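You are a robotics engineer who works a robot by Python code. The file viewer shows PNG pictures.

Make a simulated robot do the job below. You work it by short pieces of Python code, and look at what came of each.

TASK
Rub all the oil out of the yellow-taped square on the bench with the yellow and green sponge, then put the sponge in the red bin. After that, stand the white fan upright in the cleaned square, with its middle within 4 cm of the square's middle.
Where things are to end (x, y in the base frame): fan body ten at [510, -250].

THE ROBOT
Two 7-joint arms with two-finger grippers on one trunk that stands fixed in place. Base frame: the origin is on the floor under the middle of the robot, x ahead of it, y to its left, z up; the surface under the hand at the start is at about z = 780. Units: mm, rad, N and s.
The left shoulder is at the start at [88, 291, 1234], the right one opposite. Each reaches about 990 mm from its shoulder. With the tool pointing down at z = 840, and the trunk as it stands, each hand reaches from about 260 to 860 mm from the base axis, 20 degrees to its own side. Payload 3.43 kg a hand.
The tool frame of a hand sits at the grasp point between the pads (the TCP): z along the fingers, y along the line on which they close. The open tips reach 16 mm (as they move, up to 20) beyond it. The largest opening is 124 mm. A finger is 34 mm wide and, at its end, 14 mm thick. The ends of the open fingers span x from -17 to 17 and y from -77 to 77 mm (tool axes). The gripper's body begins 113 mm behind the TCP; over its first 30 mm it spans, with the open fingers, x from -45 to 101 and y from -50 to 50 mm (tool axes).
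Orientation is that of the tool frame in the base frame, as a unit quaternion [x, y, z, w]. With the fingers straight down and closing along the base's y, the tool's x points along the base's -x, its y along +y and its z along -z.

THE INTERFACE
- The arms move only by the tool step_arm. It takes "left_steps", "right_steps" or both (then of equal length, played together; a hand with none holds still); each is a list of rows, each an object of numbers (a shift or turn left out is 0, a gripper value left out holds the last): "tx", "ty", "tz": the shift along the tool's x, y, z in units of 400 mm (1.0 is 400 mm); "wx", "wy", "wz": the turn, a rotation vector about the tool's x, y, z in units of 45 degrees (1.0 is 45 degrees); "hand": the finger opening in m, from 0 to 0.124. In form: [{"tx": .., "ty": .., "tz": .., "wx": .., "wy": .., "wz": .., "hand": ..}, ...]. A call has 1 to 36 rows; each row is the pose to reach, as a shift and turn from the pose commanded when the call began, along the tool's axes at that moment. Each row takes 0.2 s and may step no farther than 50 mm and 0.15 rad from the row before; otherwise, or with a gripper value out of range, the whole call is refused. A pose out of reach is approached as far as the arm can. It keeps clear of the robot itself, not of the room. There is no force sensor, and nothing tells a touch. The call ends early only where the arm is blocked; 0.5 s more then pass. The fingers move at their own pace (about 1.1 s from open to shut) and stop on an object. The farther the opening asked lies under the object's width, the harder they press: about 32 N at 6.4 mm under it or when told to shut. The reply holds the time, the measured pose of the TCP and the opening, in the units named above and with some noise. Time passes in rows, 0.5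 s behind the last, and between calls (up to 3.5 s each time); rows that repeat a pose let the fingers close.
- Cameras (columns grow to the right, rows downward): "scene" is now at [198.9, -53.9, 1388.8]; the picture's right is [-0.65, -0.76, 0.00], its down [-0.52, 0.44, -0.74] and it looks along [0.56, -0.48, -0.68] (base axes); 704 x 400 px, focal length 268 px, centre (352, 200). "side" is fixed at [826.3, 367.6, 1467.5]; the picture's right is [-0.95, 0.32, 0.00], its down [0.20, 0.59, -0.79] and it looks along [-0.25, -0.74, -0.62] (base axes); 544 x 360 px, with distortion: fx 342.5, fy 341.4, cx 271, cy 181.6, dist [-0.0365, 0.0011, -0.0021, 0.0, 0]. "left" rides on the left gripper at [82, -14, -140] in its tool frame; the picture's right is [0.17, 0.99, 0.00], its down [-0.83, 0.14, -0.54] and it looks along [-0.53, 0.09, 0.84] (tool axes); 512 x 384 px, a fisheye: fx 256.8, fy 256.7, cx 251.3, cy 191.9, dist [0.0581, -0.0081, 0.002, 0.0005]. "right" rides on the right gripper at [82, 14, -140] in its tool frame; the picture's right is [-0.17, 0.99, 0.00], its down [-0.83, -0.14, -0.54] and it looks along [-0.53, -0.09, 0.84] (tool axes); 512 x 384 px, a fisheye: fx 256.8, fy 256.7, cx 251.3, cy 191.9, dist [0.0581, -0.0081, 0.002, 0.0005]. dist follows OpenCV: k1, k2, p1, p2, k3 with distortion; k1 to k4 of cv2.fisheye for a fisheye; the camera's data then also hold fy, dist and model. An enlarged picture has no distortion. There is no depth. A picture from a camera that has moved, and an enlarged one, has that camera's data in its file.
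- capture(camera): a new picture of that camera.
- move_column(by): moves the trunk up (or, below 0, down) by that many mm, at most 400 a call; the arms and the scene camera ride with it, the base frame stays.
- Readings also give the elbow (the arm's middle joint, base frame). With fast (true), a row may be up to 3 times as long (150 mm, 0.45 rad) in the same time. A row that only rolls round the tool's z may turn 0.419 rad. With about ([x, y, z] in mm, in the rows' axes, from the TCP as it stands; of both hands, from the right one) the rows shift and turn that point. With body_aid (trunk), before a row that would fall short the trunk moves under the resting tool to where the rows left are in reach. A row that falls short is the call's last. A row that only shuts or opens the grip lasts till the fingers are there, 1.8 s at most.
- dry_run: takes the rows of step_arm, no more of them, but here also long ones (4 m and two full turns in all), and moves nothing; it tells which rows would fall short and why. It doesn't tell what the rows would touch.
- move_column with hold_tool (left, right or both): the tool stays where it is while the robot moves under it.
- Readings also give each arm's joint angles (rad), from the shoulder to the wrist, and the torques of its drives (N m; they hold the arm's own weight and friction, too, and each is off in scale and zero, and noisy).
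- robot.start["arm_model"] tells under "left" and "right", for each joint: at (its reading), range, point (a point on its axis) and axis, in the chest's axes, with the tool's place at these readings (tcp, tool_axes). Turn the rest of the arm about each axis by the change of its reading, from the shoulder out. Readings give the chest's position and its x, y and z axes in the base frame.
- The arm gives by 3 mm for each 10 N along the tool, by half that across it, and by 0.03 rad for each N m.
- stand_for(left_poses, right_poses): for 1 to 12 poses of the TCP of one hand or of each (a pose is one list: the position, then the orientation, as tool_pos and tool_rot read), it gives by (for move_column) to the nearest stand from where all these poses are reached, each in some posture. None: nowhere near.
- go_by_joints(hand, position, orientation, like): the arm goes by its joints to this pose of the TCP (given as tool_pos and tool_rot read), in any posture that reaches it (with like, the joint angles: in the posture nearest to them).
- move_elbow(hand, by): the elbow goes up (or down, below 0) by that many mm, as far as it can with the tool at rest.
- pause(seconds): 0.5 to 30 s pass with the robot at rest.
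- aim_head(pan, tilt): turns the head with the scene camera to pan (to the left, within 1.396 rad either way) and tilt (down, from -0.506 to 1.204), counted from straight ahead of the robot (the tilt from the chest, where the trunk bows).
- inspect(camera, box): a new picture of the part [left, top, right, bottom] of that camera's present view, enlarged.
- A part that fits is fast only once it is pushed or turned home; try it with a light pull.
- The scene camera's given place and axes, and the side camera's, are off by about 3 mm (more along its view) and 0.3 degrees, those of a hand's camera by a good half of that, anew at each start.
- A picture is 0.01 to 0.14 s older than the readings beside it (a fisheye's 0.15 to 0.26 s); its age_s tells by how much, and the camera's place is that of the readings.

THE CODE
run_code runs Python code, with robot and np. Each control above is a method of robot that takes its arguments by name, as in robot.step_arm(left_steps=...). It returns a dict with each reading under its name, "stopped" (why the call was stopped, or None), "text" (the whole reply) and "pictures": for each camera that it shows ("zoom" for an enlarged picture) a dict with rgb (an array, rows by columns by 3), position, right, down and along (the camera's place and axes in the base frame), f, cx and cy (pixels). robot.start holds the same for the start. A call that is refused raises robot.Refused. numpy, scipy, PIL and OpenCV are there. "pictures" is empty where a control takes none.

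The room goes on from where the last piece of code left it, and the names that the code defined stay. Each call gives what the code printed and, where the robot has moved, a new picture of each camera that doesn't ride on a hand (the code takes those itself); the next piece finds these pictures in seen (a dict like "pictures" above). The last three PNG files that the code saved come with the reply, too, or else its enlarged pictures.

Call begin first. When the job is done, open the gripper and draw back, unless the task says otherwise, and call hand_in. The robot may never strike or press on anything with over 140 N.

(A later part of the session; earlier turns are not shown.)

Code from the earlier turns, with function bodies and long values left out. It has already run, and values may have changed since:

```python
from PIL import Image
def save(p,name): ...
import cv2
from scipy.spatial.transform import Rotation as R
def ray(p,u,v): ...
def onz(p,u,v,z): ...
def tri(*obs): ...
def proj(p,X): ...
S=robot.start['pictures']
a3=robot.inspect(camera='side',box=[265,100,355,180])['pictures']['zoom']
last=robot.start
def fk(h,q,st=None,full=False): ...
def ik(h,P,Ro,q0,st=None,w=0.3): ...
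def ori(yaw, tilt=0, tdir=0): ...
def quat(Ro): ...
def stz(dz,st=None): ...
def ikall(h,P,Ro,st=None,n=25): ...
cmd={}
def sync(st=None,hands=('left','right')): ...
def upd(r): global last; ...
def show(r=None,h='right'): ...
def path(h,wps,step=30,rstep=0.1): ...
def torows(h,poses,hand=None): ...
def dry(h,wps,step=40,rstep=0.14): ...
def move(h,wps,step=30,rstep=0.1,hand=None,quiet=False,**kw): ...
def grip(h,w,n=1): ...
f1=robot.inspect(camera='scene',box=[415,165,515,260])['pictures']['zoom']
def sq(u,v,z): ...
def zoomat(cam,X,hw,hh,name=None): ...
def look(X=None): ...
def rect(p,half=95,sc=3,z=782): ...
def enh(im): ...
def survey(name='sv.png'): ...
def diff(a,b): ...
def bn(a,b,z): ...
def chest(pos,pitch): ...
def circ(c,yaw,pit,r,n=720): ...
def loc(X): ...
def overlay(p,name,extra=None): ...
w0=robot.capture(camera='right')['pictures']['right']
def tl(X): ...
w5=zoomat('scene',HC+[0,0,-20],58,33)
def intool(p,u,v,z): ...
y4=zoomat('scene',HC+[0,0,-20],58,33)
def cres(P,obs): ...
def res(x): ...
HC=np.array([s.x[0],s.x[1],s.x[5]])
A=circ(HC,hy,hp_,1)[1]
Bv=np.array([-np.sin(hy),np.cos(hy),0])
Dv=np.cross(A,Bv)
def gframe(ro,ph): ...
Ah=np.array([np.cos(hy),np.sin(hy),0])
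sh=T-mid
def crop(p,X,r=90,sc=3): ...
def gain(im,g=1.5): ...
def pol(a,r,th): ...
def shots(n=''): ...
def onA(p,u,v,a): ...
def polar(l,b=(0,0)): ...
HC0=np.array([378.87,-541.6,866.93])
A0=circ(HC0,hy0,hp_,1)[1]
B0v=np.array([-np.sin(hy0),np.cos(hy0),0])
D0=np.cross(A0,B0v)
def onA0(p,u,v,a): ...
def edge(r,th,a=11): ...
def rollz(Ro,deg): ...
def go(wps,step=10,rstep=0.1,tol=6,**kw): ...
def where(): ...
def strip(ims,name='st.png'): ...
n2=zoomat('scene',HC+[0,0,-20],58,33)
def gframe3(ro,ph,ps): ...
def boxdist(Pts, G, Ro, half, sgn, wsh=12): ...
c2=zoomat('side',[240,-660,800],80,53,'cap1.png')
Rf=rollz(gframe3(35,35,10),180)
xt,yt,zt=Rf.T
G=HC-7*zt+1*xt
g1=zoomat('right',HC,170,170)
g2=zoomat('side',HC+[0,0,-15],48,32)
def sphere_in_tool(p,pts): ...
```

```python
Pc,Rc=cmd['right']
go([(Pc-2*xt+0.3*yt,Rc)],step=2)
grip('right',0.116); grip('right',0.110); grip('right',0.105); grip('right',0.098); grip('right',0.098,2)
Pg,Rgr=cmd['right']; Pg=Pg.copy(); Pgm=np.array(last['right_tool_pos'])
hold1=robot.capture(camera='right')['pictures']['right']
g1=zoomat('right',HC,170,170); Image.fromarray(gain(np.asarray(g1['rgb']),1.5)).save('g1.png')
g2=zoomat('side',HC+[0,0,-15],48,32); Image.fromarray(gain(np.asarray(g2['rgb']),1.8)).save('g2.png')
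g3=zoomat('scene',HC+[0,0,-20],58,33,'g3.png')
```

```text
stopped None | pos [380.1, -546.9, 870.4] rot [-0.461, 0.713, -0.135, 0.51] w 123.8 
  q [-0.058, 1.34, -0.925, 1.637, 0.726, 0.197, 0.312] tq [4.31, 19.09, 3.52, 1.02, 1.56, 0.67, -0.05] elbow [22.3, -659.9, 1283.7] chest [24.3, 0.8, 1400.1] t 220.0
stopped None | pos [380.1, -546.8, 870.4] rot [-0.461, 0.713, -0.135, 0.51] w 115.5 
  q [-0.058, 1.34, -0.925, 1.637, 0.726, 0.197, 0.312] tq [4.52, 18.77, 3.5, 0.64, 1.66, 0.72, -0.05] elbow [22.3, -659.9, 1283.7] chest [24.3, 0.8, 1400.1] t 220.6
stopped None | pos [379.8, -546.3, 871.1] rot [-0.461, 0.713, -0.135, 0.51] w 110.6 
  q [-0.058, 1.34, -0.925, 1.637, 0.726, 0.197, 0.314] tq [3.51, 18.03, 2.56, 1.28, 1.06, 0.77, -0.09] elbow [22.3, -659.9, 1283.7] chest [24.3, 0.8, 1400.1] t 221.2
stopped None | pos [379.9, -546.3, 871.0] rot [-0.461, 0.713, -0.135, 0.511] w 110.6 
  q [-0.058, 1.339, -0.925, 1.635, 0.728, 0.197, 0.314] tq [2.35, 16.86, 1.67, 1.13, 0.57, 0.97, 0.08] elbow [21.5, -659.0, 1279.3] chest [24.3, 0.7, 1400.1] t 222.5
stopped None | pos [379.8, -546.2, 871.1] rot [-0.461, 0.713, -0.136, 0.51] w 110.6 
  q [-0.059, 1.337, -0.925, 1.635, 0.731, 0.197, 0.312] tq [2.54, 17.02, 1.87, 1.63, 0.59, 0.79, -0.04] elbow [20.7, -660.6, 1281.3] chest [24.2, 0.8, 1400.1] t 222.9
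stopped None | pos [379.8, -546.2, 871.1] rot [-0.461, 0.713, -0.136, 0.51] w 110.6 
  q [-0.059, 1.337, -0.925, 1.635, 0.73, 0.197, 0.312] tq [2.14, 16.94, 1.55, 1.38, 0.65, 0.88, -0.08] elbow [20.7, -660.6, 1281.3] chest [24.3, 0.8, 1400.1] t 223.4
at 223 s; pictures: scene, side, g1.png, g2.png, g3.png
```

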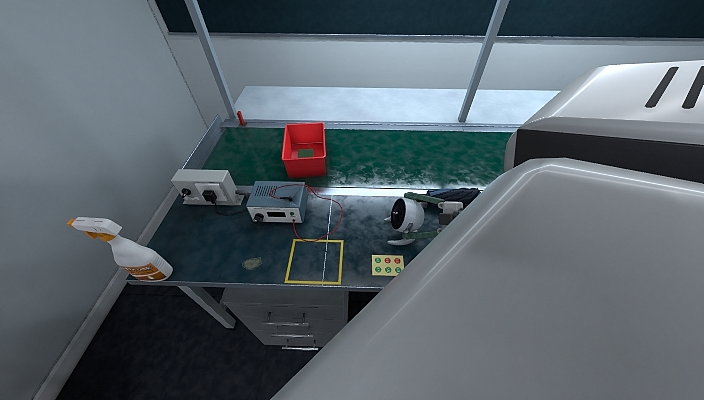

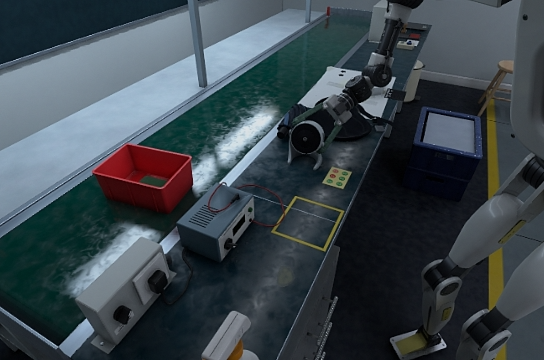

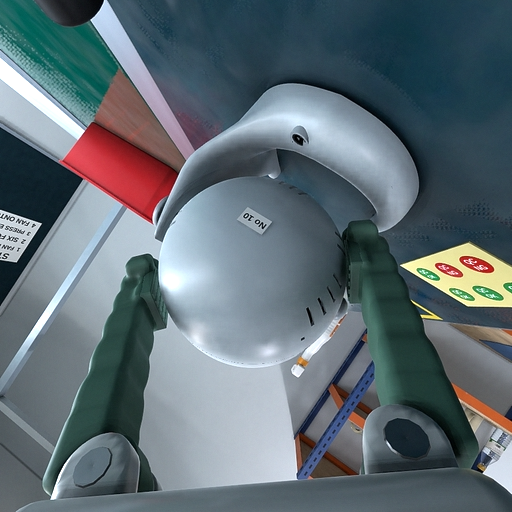

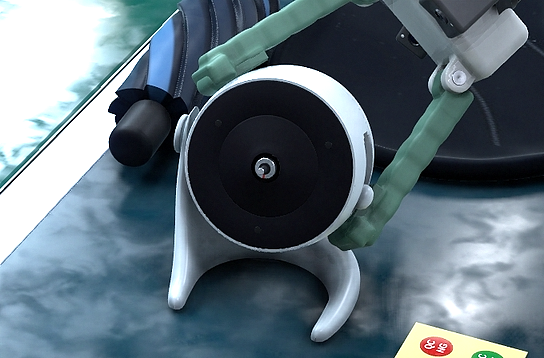

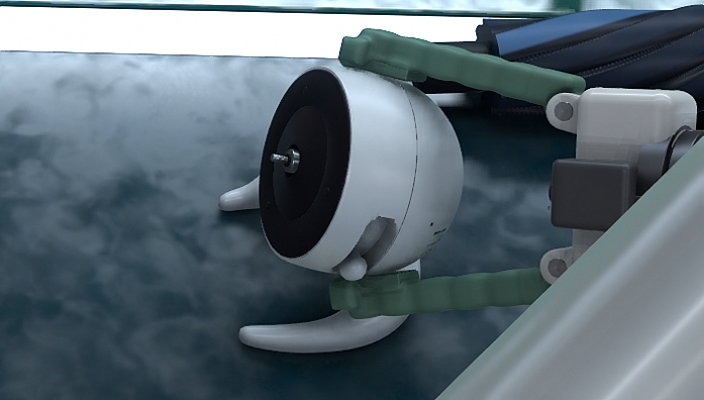

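```python
go([(Pg+[0,0,11],Rgr)],step=2.5)
upd(robot.pause(seconds=2.0)); show()
hold2=robot.capture(camera='right')['pictures']['right']
def cmp(p1,p2):
    a=np.asarray(p1['rgb']).astype(np.uint8); b=np.asarray(p2['rgb']).astype(np.uint8)
    Image.fromarray(gain(cv2.resize(np.hstack([a[0:270,120:400],b[0:270,120:400]]),None,fx=2,fy=2,interpolation=cv2.INTER_CUBIC),1.5)).save('cmp.png')
cmp(hold1,hold2)
g2=zoomat('side',HC+[0,0,-15],48,32); Image.fromarray(gain(np.asarray(g2['rgb']),1.8)).save('g2.png')
g3=zoomat('scene',HC+[0,0,-20],58,33,'g3.png')
```

```text
stopped None | pos [379.2, -546.5, 880.2] rot [-0.46, 0.715, -0.135, 0.509] w 110.6 
  q [-0.07, 1.37, -0.923, 1.67, 0.737, 0.18, 0.321] tq [5.6, 19.44, 4.54, 1.05, 2.21, 1.01, -0.03] elbow [25.8, -663.4, 1294.7] chest [24.4, 0.6, 1400.1] t 224.7
stopped None | pos [379.0, -546.2, 880.2] rot [-0.46, 0.715, -0.133, 0.509] w 110.6 
  q [-0.072, 1.37, -0.923, 1.672, 0.738, 0.178, 0.319] tq [5.94, 19.07, 4.35, 1.43, 2.28, 0.94, -0.04] elbow [25.8, -663.4, 1294.7] chest [24.5, 0.5, 1400.1] t 226.7
at 227 s; pictures: scene, side, cmp.png, g2.png, g3.png
```

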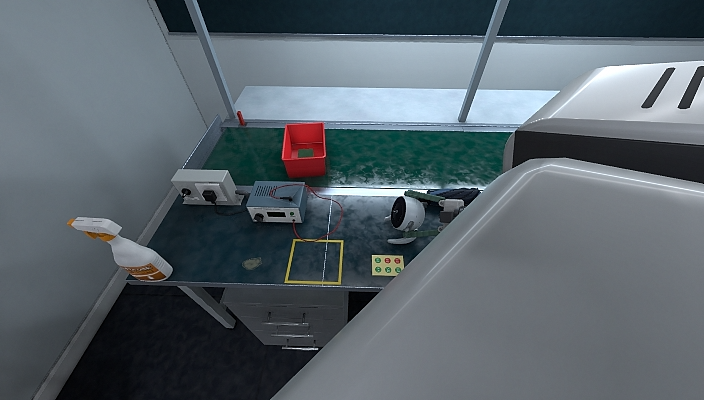

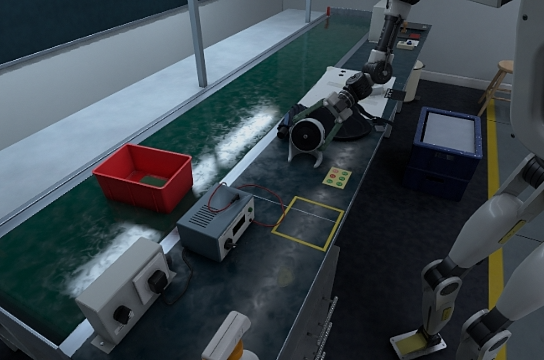

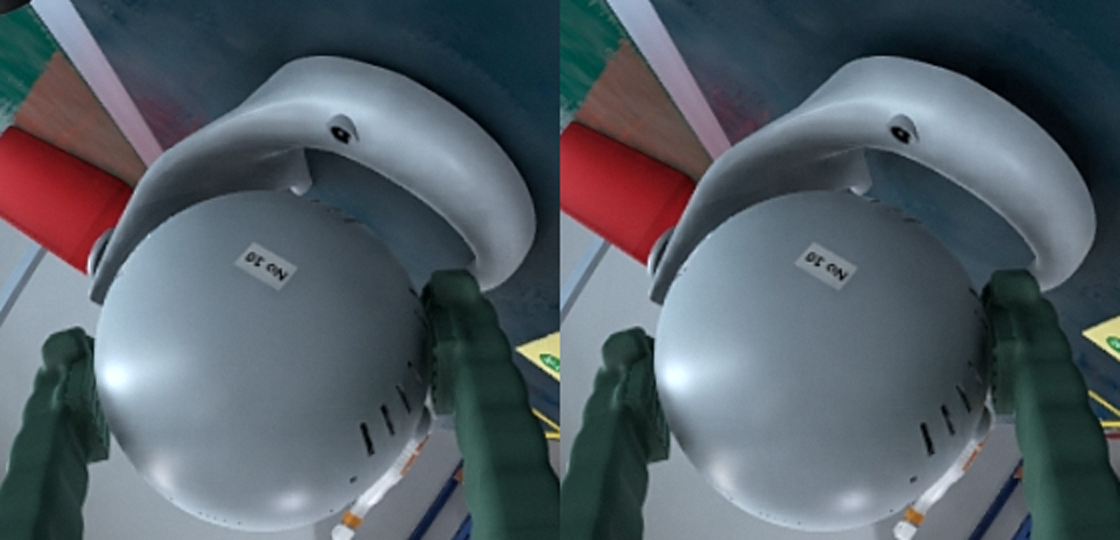

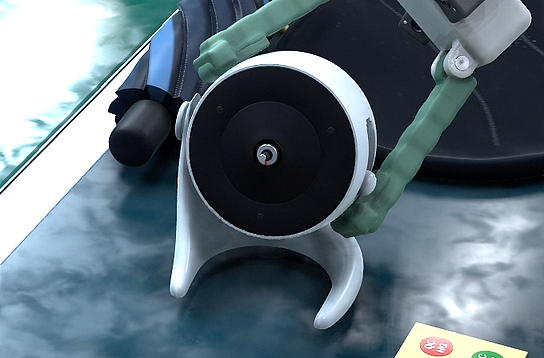

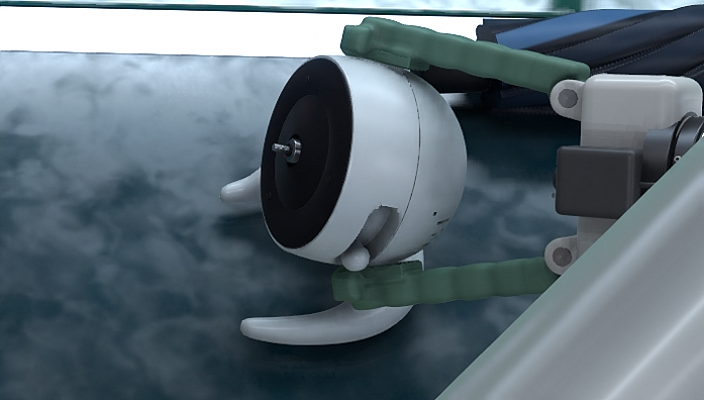

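```python
wp=sq(5,-190,0)-HC; wp[2]=0
go([(Pg+[0,0,35],Rgr),(Pg+wp+[0,0,35],Rgr)],step=10)
hold3=robot.capture(camera='right')['pictures']['right']
assert abs(last['right_width']-110.6)<1.5
go([(Pg+sh+[0,0,35],Rgr)],step=10)
hold4=robot.capture(camera='right')['pictures']['right']
cmp(hold2,hold4)
g2=zoomat('side',sq(0,0,840),66,44); Image.fromarray(gain(np.asarray(g2['rgb']),1.6)).save('g2.png')
g3=zoomat('scene',sq(0,0,830),79,45,'g3.png')
```

```text
stopped None | pos [368.0, -392.9, 905.4] rot [-0.462, 0.714, -0.135, 0.508] w 110.6 
  q [-0.073, 1.258, -0.934, 2.054, 0.723, -0.131, -0.045] tq [4.89, 14.47, 3.99, 6.58, 1.7, 1.48, 0.0] elbow [9.4, -650.3, 1255.5] chest [24.4, 0.7, 1400.1] t 231.0
stopped None | pos [495.6, -253.8, 904.2] rot [-0.462, 0.714, -0.135, 0.508] w 110.6 
  q [0.291, 0.869, -0.916, 2.009, 0.428, -0.473, -0.197] tq [11.58, 9.37, 5.64, 9.63, 1.42, 1.6, -0.03] elbow [60.6, -569.1, 1124.0] chest [25.6, -0.1, 1398.8] t 235.1
at 235 s; pictures: scene, side, cmp.png, g2.png, g3.png
```

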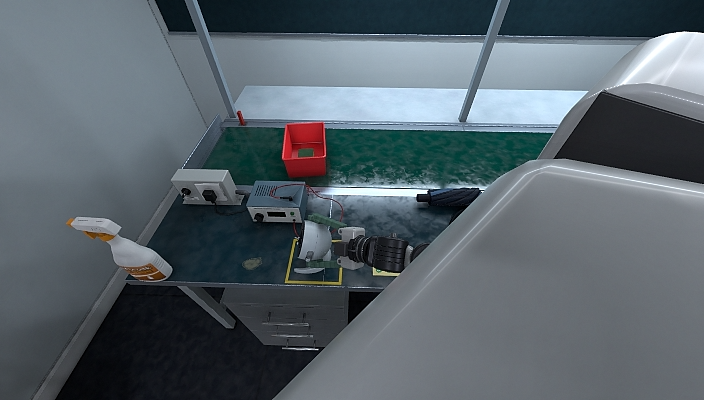

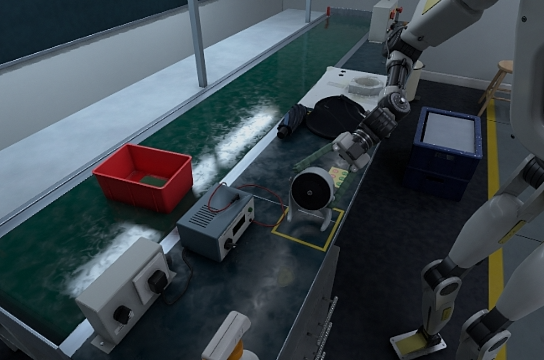

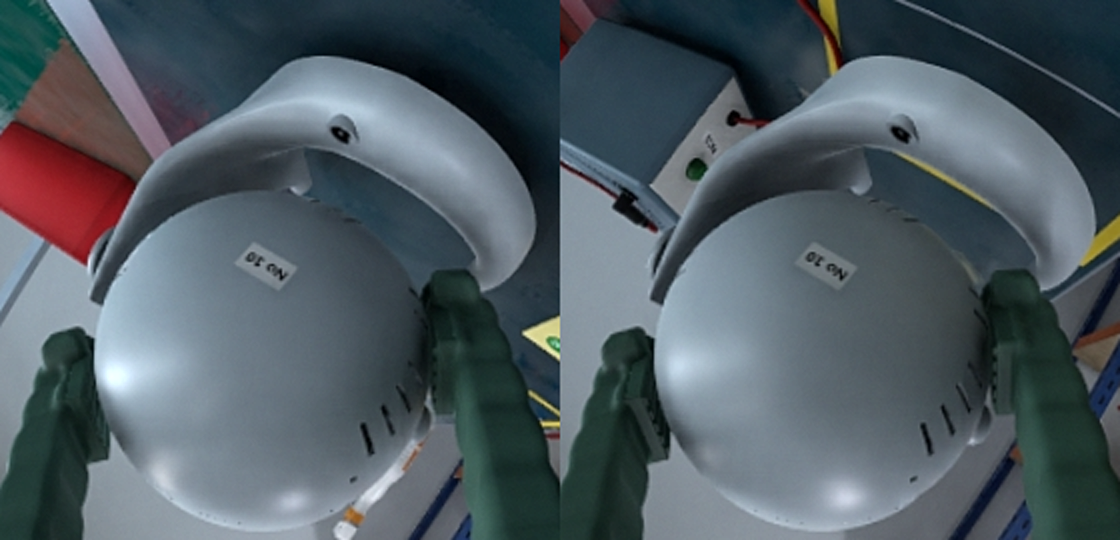

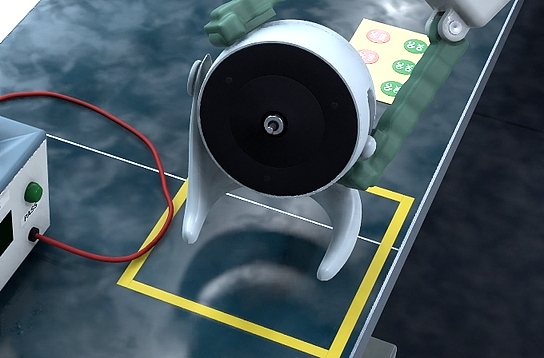

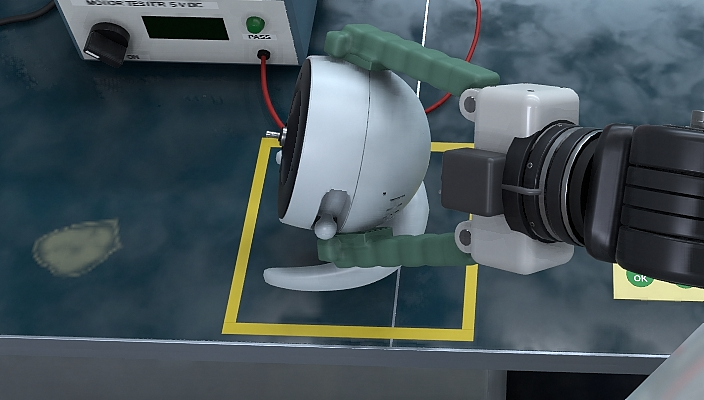

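```python
Pd=Pg+sh+[-2,1,0]
go([(Pd+[0,0,10],Rgr)],step=5)
go([(Pd+[0,0,3],Rgr)],step=2)
go([(Pd+[0,0,0],Rgr)],step=1)
g2=zoomat('side',sq(0,0,830),66,44); Image.fromarray(gain(np.asarray(g2['rgb']),1.6)).save('g2.png')
g3=zoomat('scene',sq(0,0,820),79,45,'g3.png')
hold5=robot.capture(camera='right')['pictures']['right']; cmp(hold1,hold5)
dry('right',[(Pd-60*zt,Rgr),(Pd-100*zt+[0,0,20],Rgr)],step=15)
```

```text
stopped None | pos [493.8, -253.4, 879.3] rot [-0.461, 0.714, -0.133, 0.51] w 110.6 
  q [0.29, 0.84, -0.944, 1.934, 0.447, -0.415, -0.199] tq [11.18, 9.61, 5.51, 10.05, 1.46, 1.59, 0.0] elbow [56.8, -560.4, 1117.0] chest [25.7, 0.3, 1398.9] t 236.7
Traceback (most recent call last):
  File "code84", line 3, in <module>
    go([(Pd+[0,0,10],Rgr)],step=5)
    ~~^^^^^^^^^^^^^^^^^^^^^^^^^^^^
  File "code68", line 9, in go
    if err>tol or r['stopped']: sync(hands=('right',)); raise Exception('fell short %.1f '%err+r['text'])
                                                        ^^^^^^^^^^^^^^^^^^^^^^^^^^^^^^^^^^^^^^^^^^^^^^^^^
Exception: fell short 6.3 clock: 236.7
left_tool_pos: [421.6, 327.0, 1197.0]
left_tool_rot: [-0.259, 0.966, 0.002, -0.003]
left_width: 124.2
left_joint angles: [2.466, 0.876, -1.918, 2.185, -1.459, 0.377, -2.923]
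left_joint torques: [17.17, -4.14, 8.57, -3.3, 0.26, 0.0, -0.03]
left_elbow: [274.4, 567.5, 1534.0]
right_tool_pos: [493.8, -253.4, 879.3]
right_tool_rot: [-0.461, 0.714, -0.133, 0.51]
right_width: 110.6
right_joint angles: [0.29, 0.84, -0.944, 1.934, 0.447, -0.415, -0.199]
right_joint torques: [11.18, 9.61, 5.51, 10.05, 1.46, 1.59, 0.0]
right_elbow: [56.8, -560.4, 1117.0]
right joints allow a turn about the tool's z of: [3.84, -2.967]
trunk travel left (down, up): [-539.0, 52.0]
chest position: [25.7, 0.3, 1398.9]
chest axes: [[0.955, 0.0, -0.2967], [0.0, 1.0, 0.0001], [0.2967, -0.0001, 0.955]]
head pan, tilt: [-0.75, 0.85]
at 237 s; pictures: scene, side
```

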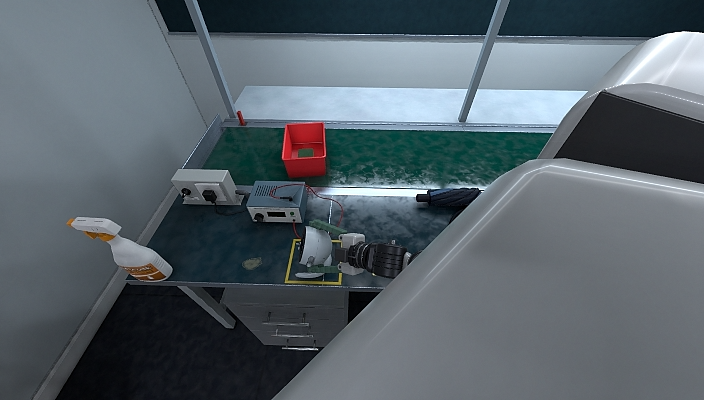

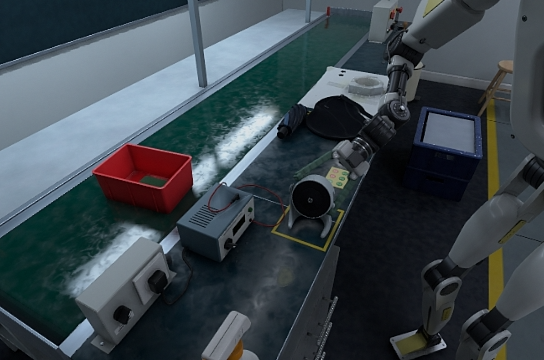

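```python
P0,Rc=cmd['right']; print(Pgm)
go([([P0[0]-1,P0[1],873],Rc)],step=2)
go([([P0[0]-1,P0[1],870],Rc)],step=1)
g2=zoomat('side',sq(0,0,830),66,44); Image.fromarray(gain(np.asarray(g2['rgb']),1.6)).save('g2.png')
g3=zoomat('scene',sq(0,0,820),79,45,'g3.png')
hold5=robot.capture(camera='right')['pictures']['right']; cmp(hold1,hold5)
Pd=cmd['right'][0].copy()
dry('right',[(Pd-60*zt,Rc),(Pd-100*zt+[0,0,20],Rc)],step=15)
```

```text
[ 379.8 -546.2  871.1]
stopped None | pos [490.0, -251.9, 873.2] rot [-0.461, 0.714, -0.133, 0.51] w 110.6 
  q [0.284, 0.829, -0.948, 1.918, 0.452, -0.403, -0.204] tq [10.41, 9.27, 5.15, 9.89, 1.55, 1.61, -0.1] elbow [56.7, -557.1, 1112.4] chest [25.7, 0.3, 1398.9] t 237.8
stopped None | pos [490.0, -254.3, 870.4] rot [-0.461, 0.714, -0.134, 0.51] w 110.6 
  q [0.283, 0.827, -0.948, 1.911, 0.452, -0.394, -0.204] tq [10.88, 8.87, 4.99, 8.72, 1.37, 1.34, -0.08] elbow [56.7, -557.1, 1112.4] chest [25.5, 0.3, 1398.9] t 238.7
every row is in reach
at 239 s; pictures: scene, side, g2.png, g3.png, cmp.png
```

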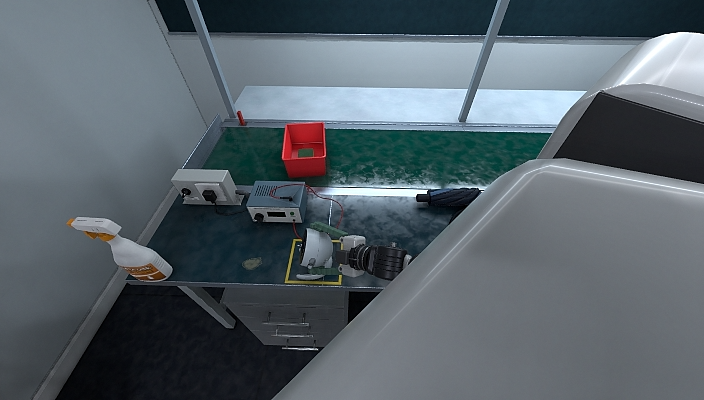

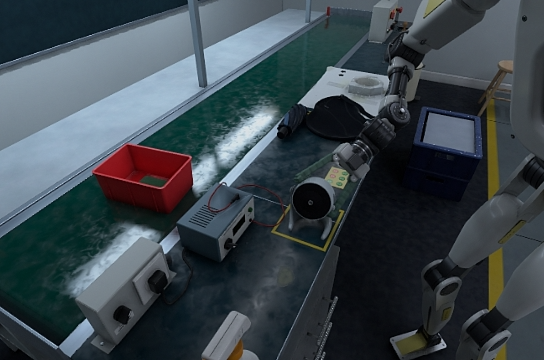

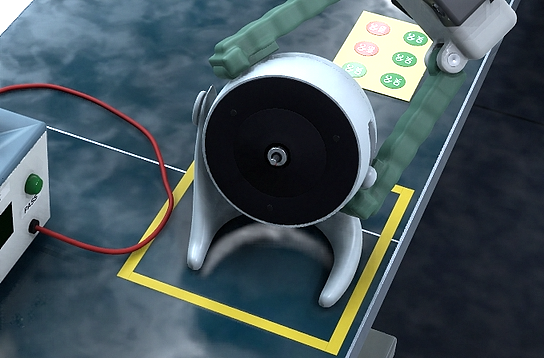

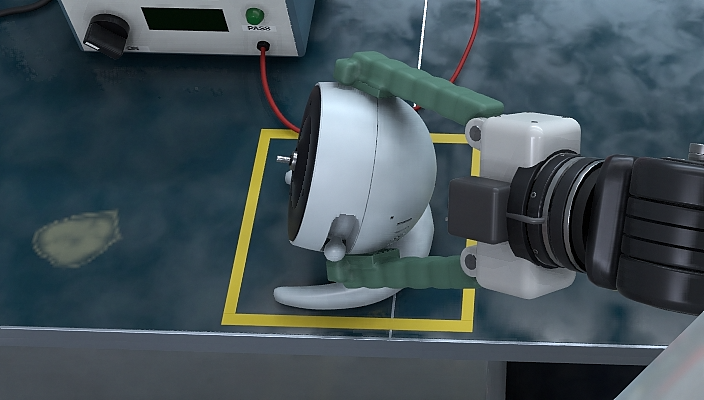

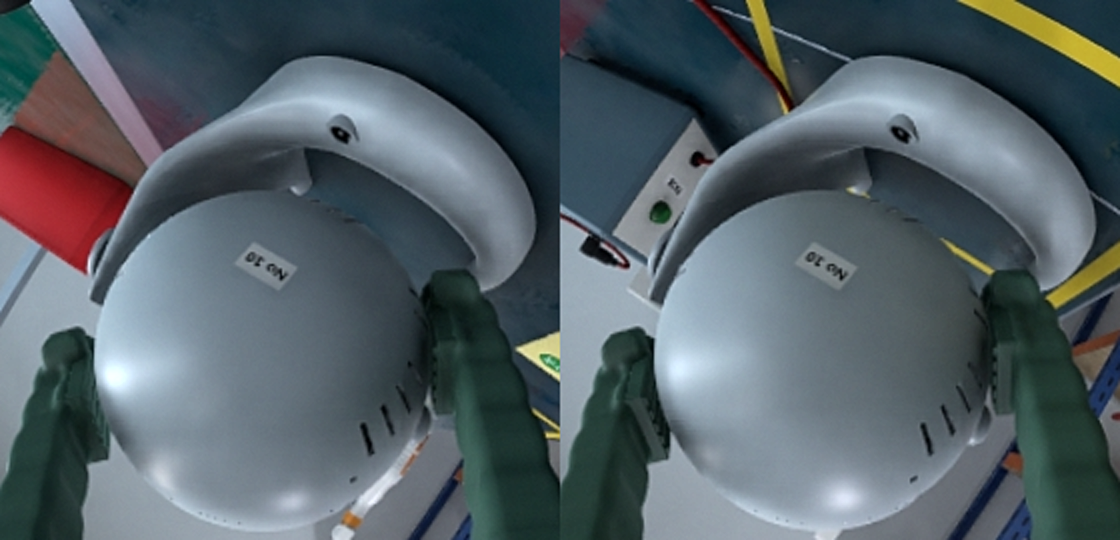

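```python
go([(Pd+[0,0,-1],Rc)],step=1)
grip('right',0.108); grip('right',0.114); grip('right',0.119); grip('right',0.124); grip('right',0.124,2)
g2=zoomat('side',sq(0,0,830),66,44); Image.fromarray(gain(np.asarray(g2['rgb']),1.6)).save('g2.png')
g1=zoomat('right',HC+sh,170,170); Image.fromarray(gain(np.asarray(g1['rgb']),1.5)).save('g1.png')
Pd=cmd['right'][0].copy()
go([(Pd-25*zt+[0,0,1],Rc)],step=4)
go([(Pd-70*zt+[0,0,2],Rc),(Pd-105*zt+[0,0,25],Rc)],step=10)
g3=zoomat('scene',sq(0,0,820),79,45,'g3.png')
```

```text
stopped None | pos [489.9, -254.3, 870.3] rot [-0.46, 0.714, -0.136, 0.51] w 110.6 
  q [0.283, 0.827, -0.948, 1.909, 0.454, -0.393, -0.204] tq [9.5, 8.99, 4.54, 7.5, 1.24, 1.13, -0.08] elbow [56.7, -557.1, 1112.4] chest [25.2, 0.3, 1398.9] t 239.0
stopped None | pos [489.7, -254.3, 870.1] rot [-0.46, 0.714, -0.136, 0.51] w 110.6 
  q [0.281, 0.827, -0.948, 1.908, 0.456, -0.389, -0.204] tq [8.44, 10.02, 3.34, 6.63, 0.82, 0.79, -0.04] elbow [57.4, -555.9, 1113.1] chest [25.2, 0.5, 1398.9] t 239.6
stopped None | pos [488.7, -253.6, 869.7] rot [-0.46, 0.714, -0.136, 0.51] w 113.3 
  q [0.281, 0.824, -0.949, 1.901, 0.456, -0.384, -0.204] tq [8.46, 8.76, 4.25, 8.41, 1.12, 1.06, -0.1] elbow [55.5, -554.8, 1112.3] chest [25.3, 0.4, 1398.9] t 240.4
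stopped None | pos [488.7, -253.5, 869.6] rot [-0.46, 0.714, -0.136, 0.51] w 118.1 
  q [0.281, 0.824, -0.949, 1.901, 0.456, -0.384, -0.206] tq [9.1, 9.32, 4.24, 8.17, 1.1, 1.07, -0.05] elbow [55.5, -554.8, 1112.3] chest [25.4, 0.4, 1398.9] t 241.0
stopped None | pos [488.8, -253.6, 869.6] rot [-0.46, 0.714, -0.136, 0.51] w 123.6 
  q [0.281, 0.824, -0.949, 1.901, 0.456, -0.384, -0.204] tq [8.91, 9.31, 4.17, 7.99, 1.07, 1.08, -0.04] elbow [55.5, -554.8, 1112.3] chest [25.4, 0.4, 1398.9] t 241.6
stopped None | pos [488.8, -253.6, 869.6] rot [-0.46, 0.714, -0.136, 0.51] w 123.6 
  q [0.281, 0.824, -0.949, 1.901, 0.456, -0.384, -0.204] tq [8.91, 9.36, 3.95, 8.36, 1.08, 1.09, -0.04] elbow [55.5, -554.8, 1112.3] chest [25.4, 0.4, 1398.9] t 242.1
stopped None | pos [470.8, -261.8, 880.7] rot [-0.46, 0.714, -0.136, 0.51] w 123.6 
  q [0.234, 0.869, -0.944, 1.969, 0.49, -0.391, -0.222] tq [8.11, 9.95, 3.75, 8.13, 1.11, 1.09, -0.05] elbow [46.4, -568.0, 1120.9] chest [25.3, 0.4, 1398.9] t 243.8
stopped None | pos [402.2, -283.5, 939.7] rot [-0.461, 0.714, -0.135, 0.51] w 123.6 
  q [0.07, 1.051, -0.958, 2.232, 0.663, -0.415, -0.302] tq [4.1, 11.35, 3.06, 8.55, 1.04, 1.19, -0.11] elbow [11.6, -612.4, 1179.9] chest [24.2, -0.8, 1399.2] t 246.3
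at 246 s; pictures: scene, side, g2.png, g1.png, g3.png
```

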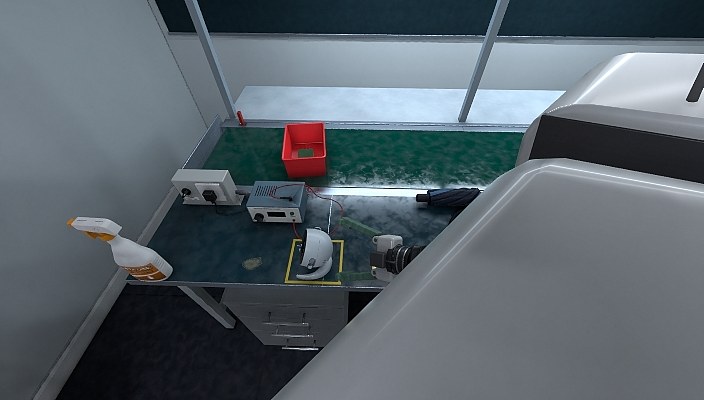

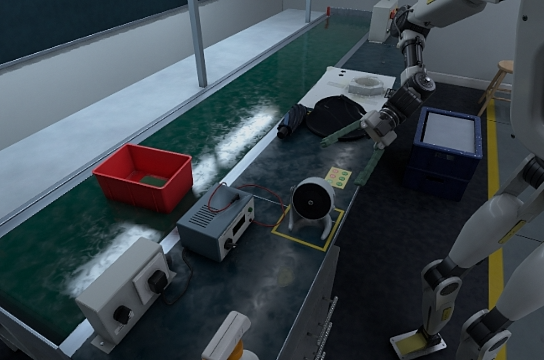

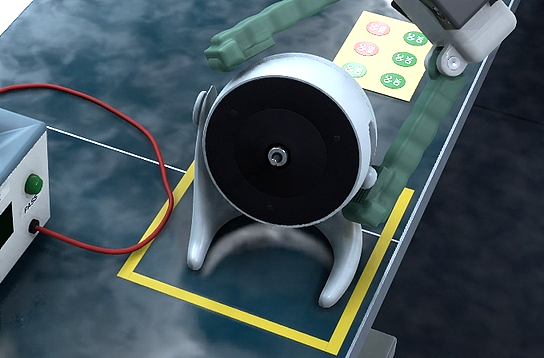

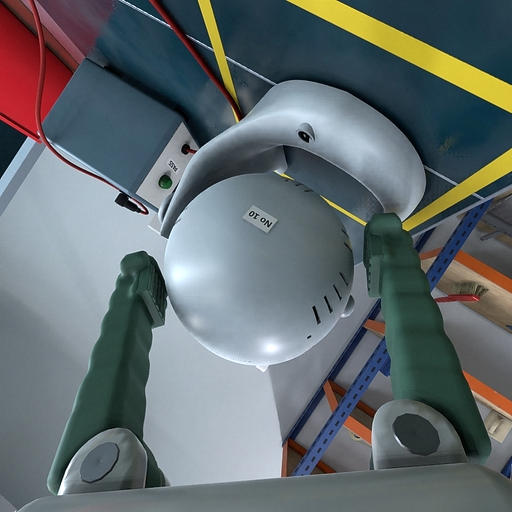

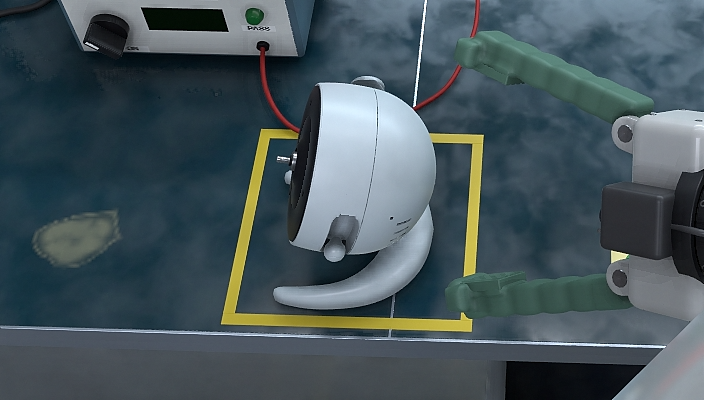

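```python
go([([380,-420,1040],Rc)],step=20)
upd(robot.pause(seconds=2))
e1=zoomat('scene',sq(0,0,830),58,33,'e1.png')
e2=zoomat('side',sq(0,0,830),60,40)
e3=zoomat('side',bn(110,0,850),60,40)
Image.fromarray(np.hstack([gain(np.asarray(e2['rgb']),1.6),gain(np.asarray(e3['rgb']),1.4)])).save('e2.png')
now=robot.capture(camera='side')['pictures']['side']
d=np.abs(cv2.GaussianBlur(np.asarray(now['rgb']).astype(np.float32)-np.asarray(S['side']['rgb']).astype(np.float32),(0,0),0.8))
Image.fromarray(cv2.resize(np.clip(d*4,0,255).astype(np.uint8),None,fx=2,fy=2)).save('e3.png')
X,e=tri((g3,279,159),(g2,277,159)); print('shaft tip',X,e)
Hn=X-53*A; print('head centre',Hn,'box middle',Hn+6*Ah-7*Bv)
print('from the hand',HC+(np.array([489.7,-254.3,870.1])-Pgm))
print('feet',tri((g3,277,293),(g2,325,303)),tri((g3,288,177),(g2,194,266)))
```

```text
stopped None | pos [376.8, -418.6, 1038.6] rot [-0.461, 0.714, -0.135, 0.51] w 123.6 
  q [-0.117, 1.682, -0.962, 2.365, 0.904, -0.209, 0.087] tq [5.43, 15.31, 2.64, 4.76, 1.55, 0.9, -0.1] elbow [64.9, -674.9, 1399.0] chest [24.4, -0.7, 1399.2] t 248.6
shaft tip [ 523.8 -214.3  889.1] [2.2, 2.2]
head centre [ 491.71 -252.74  871.74] box middle [ 500.93 -252.62  871.74]
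from the hand [ 495.72 -251.37  865.05]
feet (array([ 499.2, -176.1,  788.2]), [2.8, 2.8]) (array([ 568.2, -234.9,  788. ]), [2.6, 2.6])
at 251 s; pictures: scene, side, e1.png, e2.png, e3.png
```

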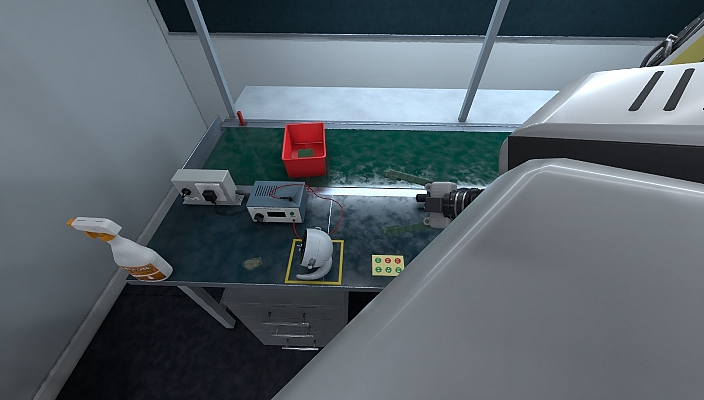

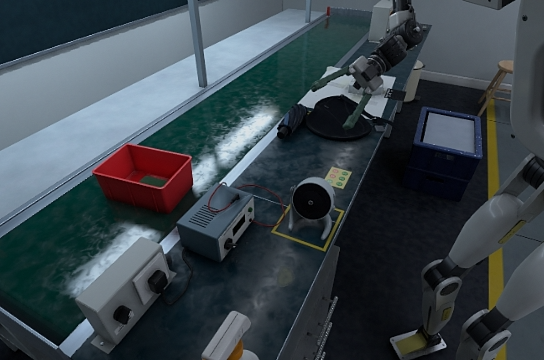

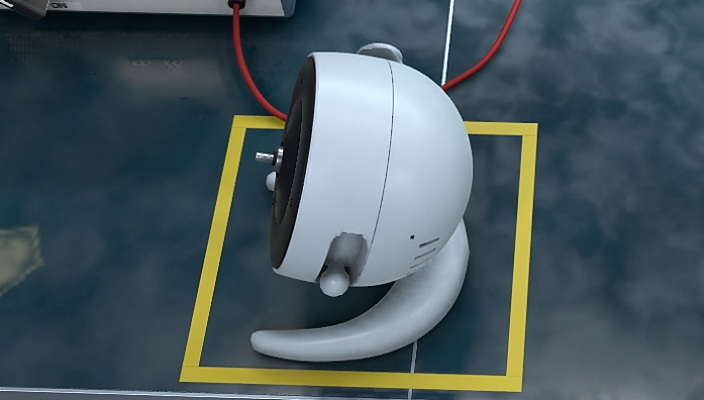

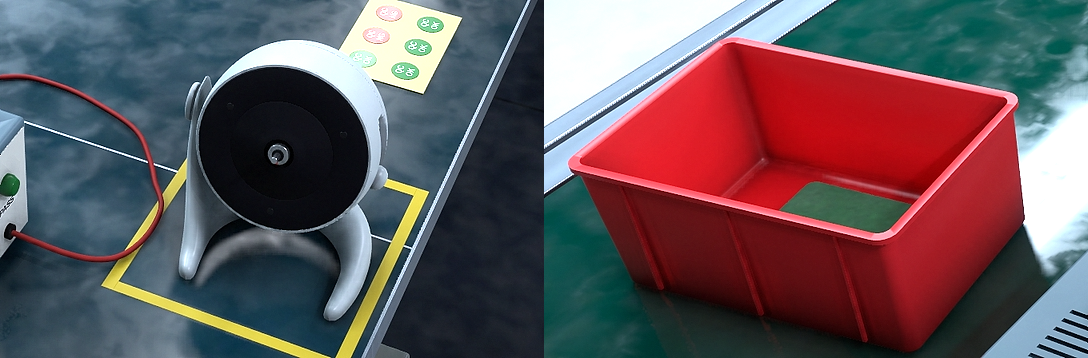

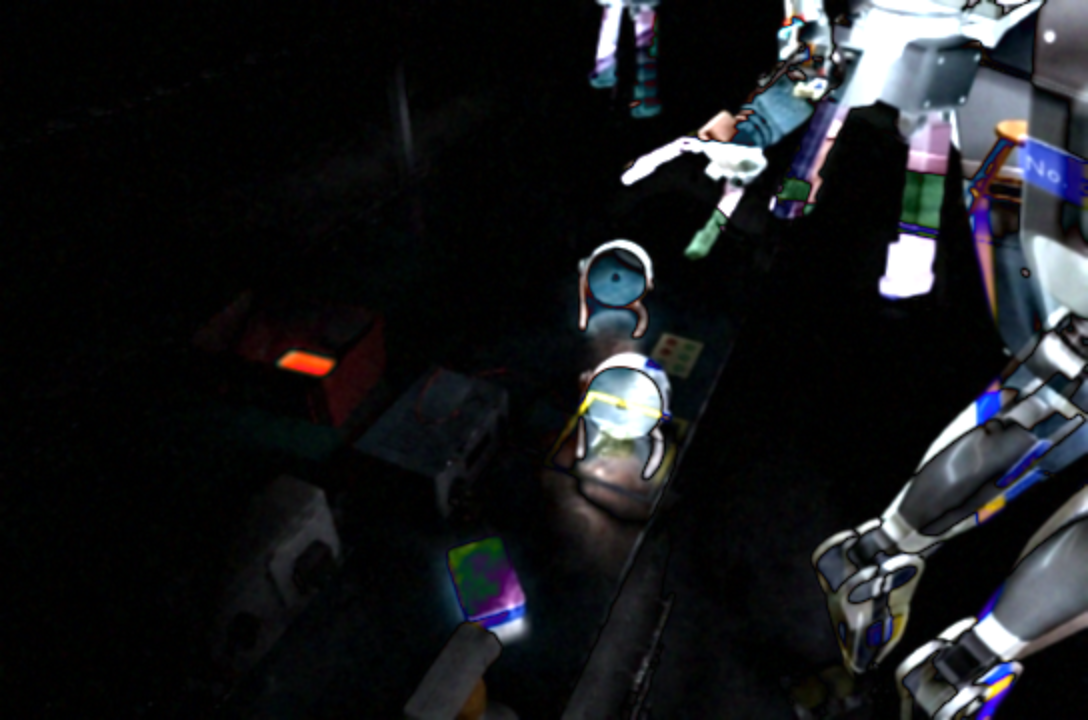

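```python
HC=np.array([495.7,-251.4,866.])
b=onA(e2,278,155,44)[1:]; print('lever now',polar(onA(e2,379,178,12),b),'(at the start -14.6, when displaced 0.1)')
```

```text
lever now (56.8, -12.5) (at the start -14.6, when displaced 0.1)
at 251 s; pictures: none, as the robot has not moved
```

```python
e4=zoomat('side',pol(12,20,0),45,30); e5=zoomat('scene',pol(12,50,0),58,33)
def unroll(p,H,Ax,Bx,Dx,r=55):
    th,aa=np.meshgrid(np.radians(np.linspace(45,-40,510)),np.linspace(36,-6,252),indexing='ij')
    X=H+aa.reshape(-1,1)*Ax+r*(np.cos(th).reshape(-1,1)*Bx+np.sin(th).reshape(-1,1)*Dx)
    m=proj(p,X).astype(np.float32).reshape(510,252,2)
    im=gain(cv2.remap(np.asarray(p['rgb']).astype(np.uint8),m[...,0],m[...,1],cv2.INTER_CUBIC),1.5)
    for t in range(-30,41,10): cv2.line(im,(0,(45-t)*6),(20,(45-t)*6),(255,0,0),1)
    return im
H1=np.array([385.82,-543.27,866.05])
Image.fromarray(np.hstack([unroll(f1,HC0,A0,B0v,D0),unroll(w5,HC0,A0,B0v,D0),unroll(y4,H1,A,Bv,Dv),unroll(n2,H1,A,Bv,Dv),unroll(e5,HC,A,Bv,Dv)])).save('un.png')
Image.fromarray(gain(np.hstack([crop(a3,[380,-530,865],110,2.4),crop(e4,HC+10*A,176,1.5)]),1.8)).save('cmp2.png')
```

```text
at 251 s; pictures: un.png, cmp2.png
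```

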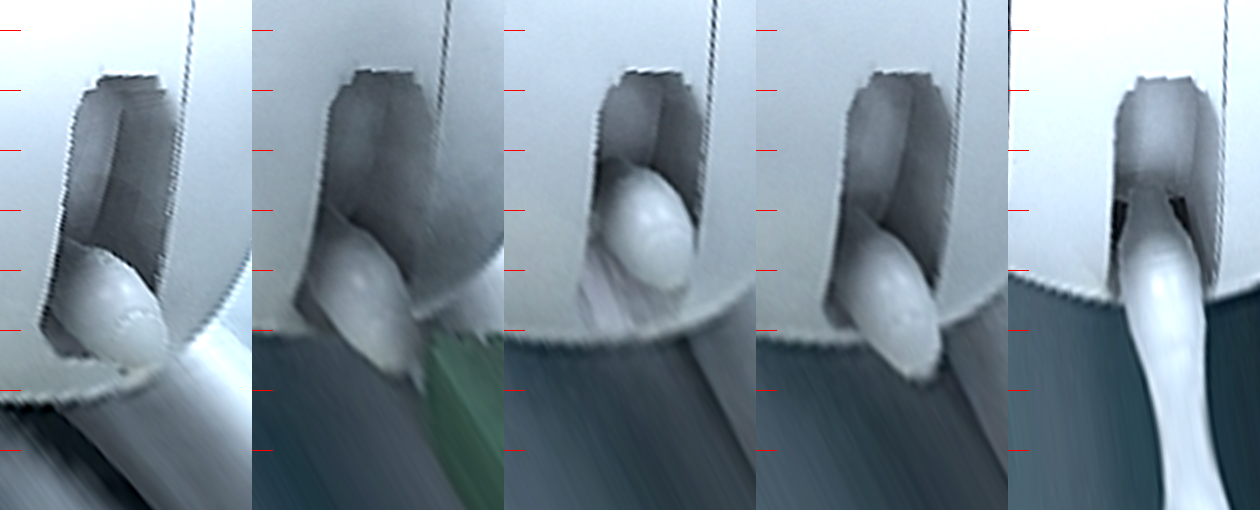

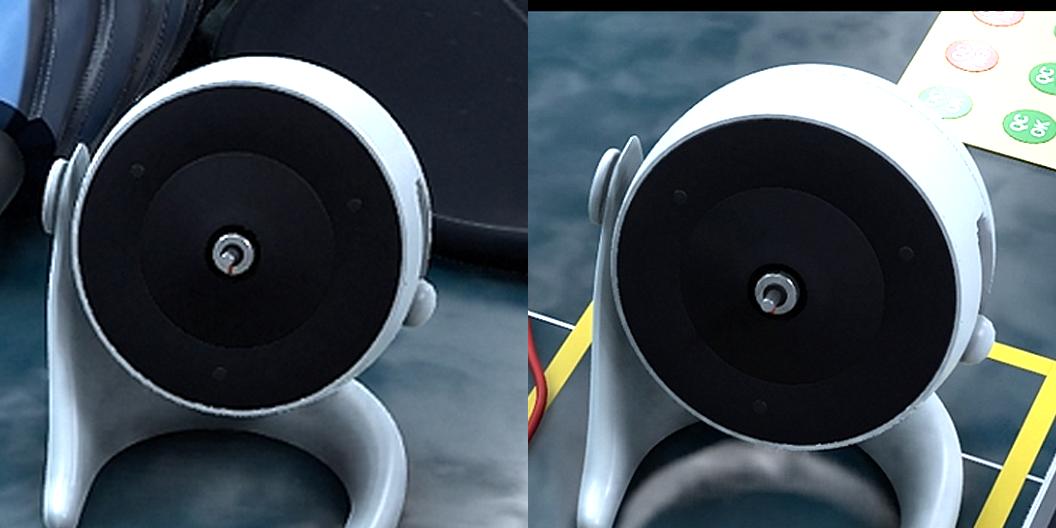

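Request:
hand_in()

```text
Handed in.
```

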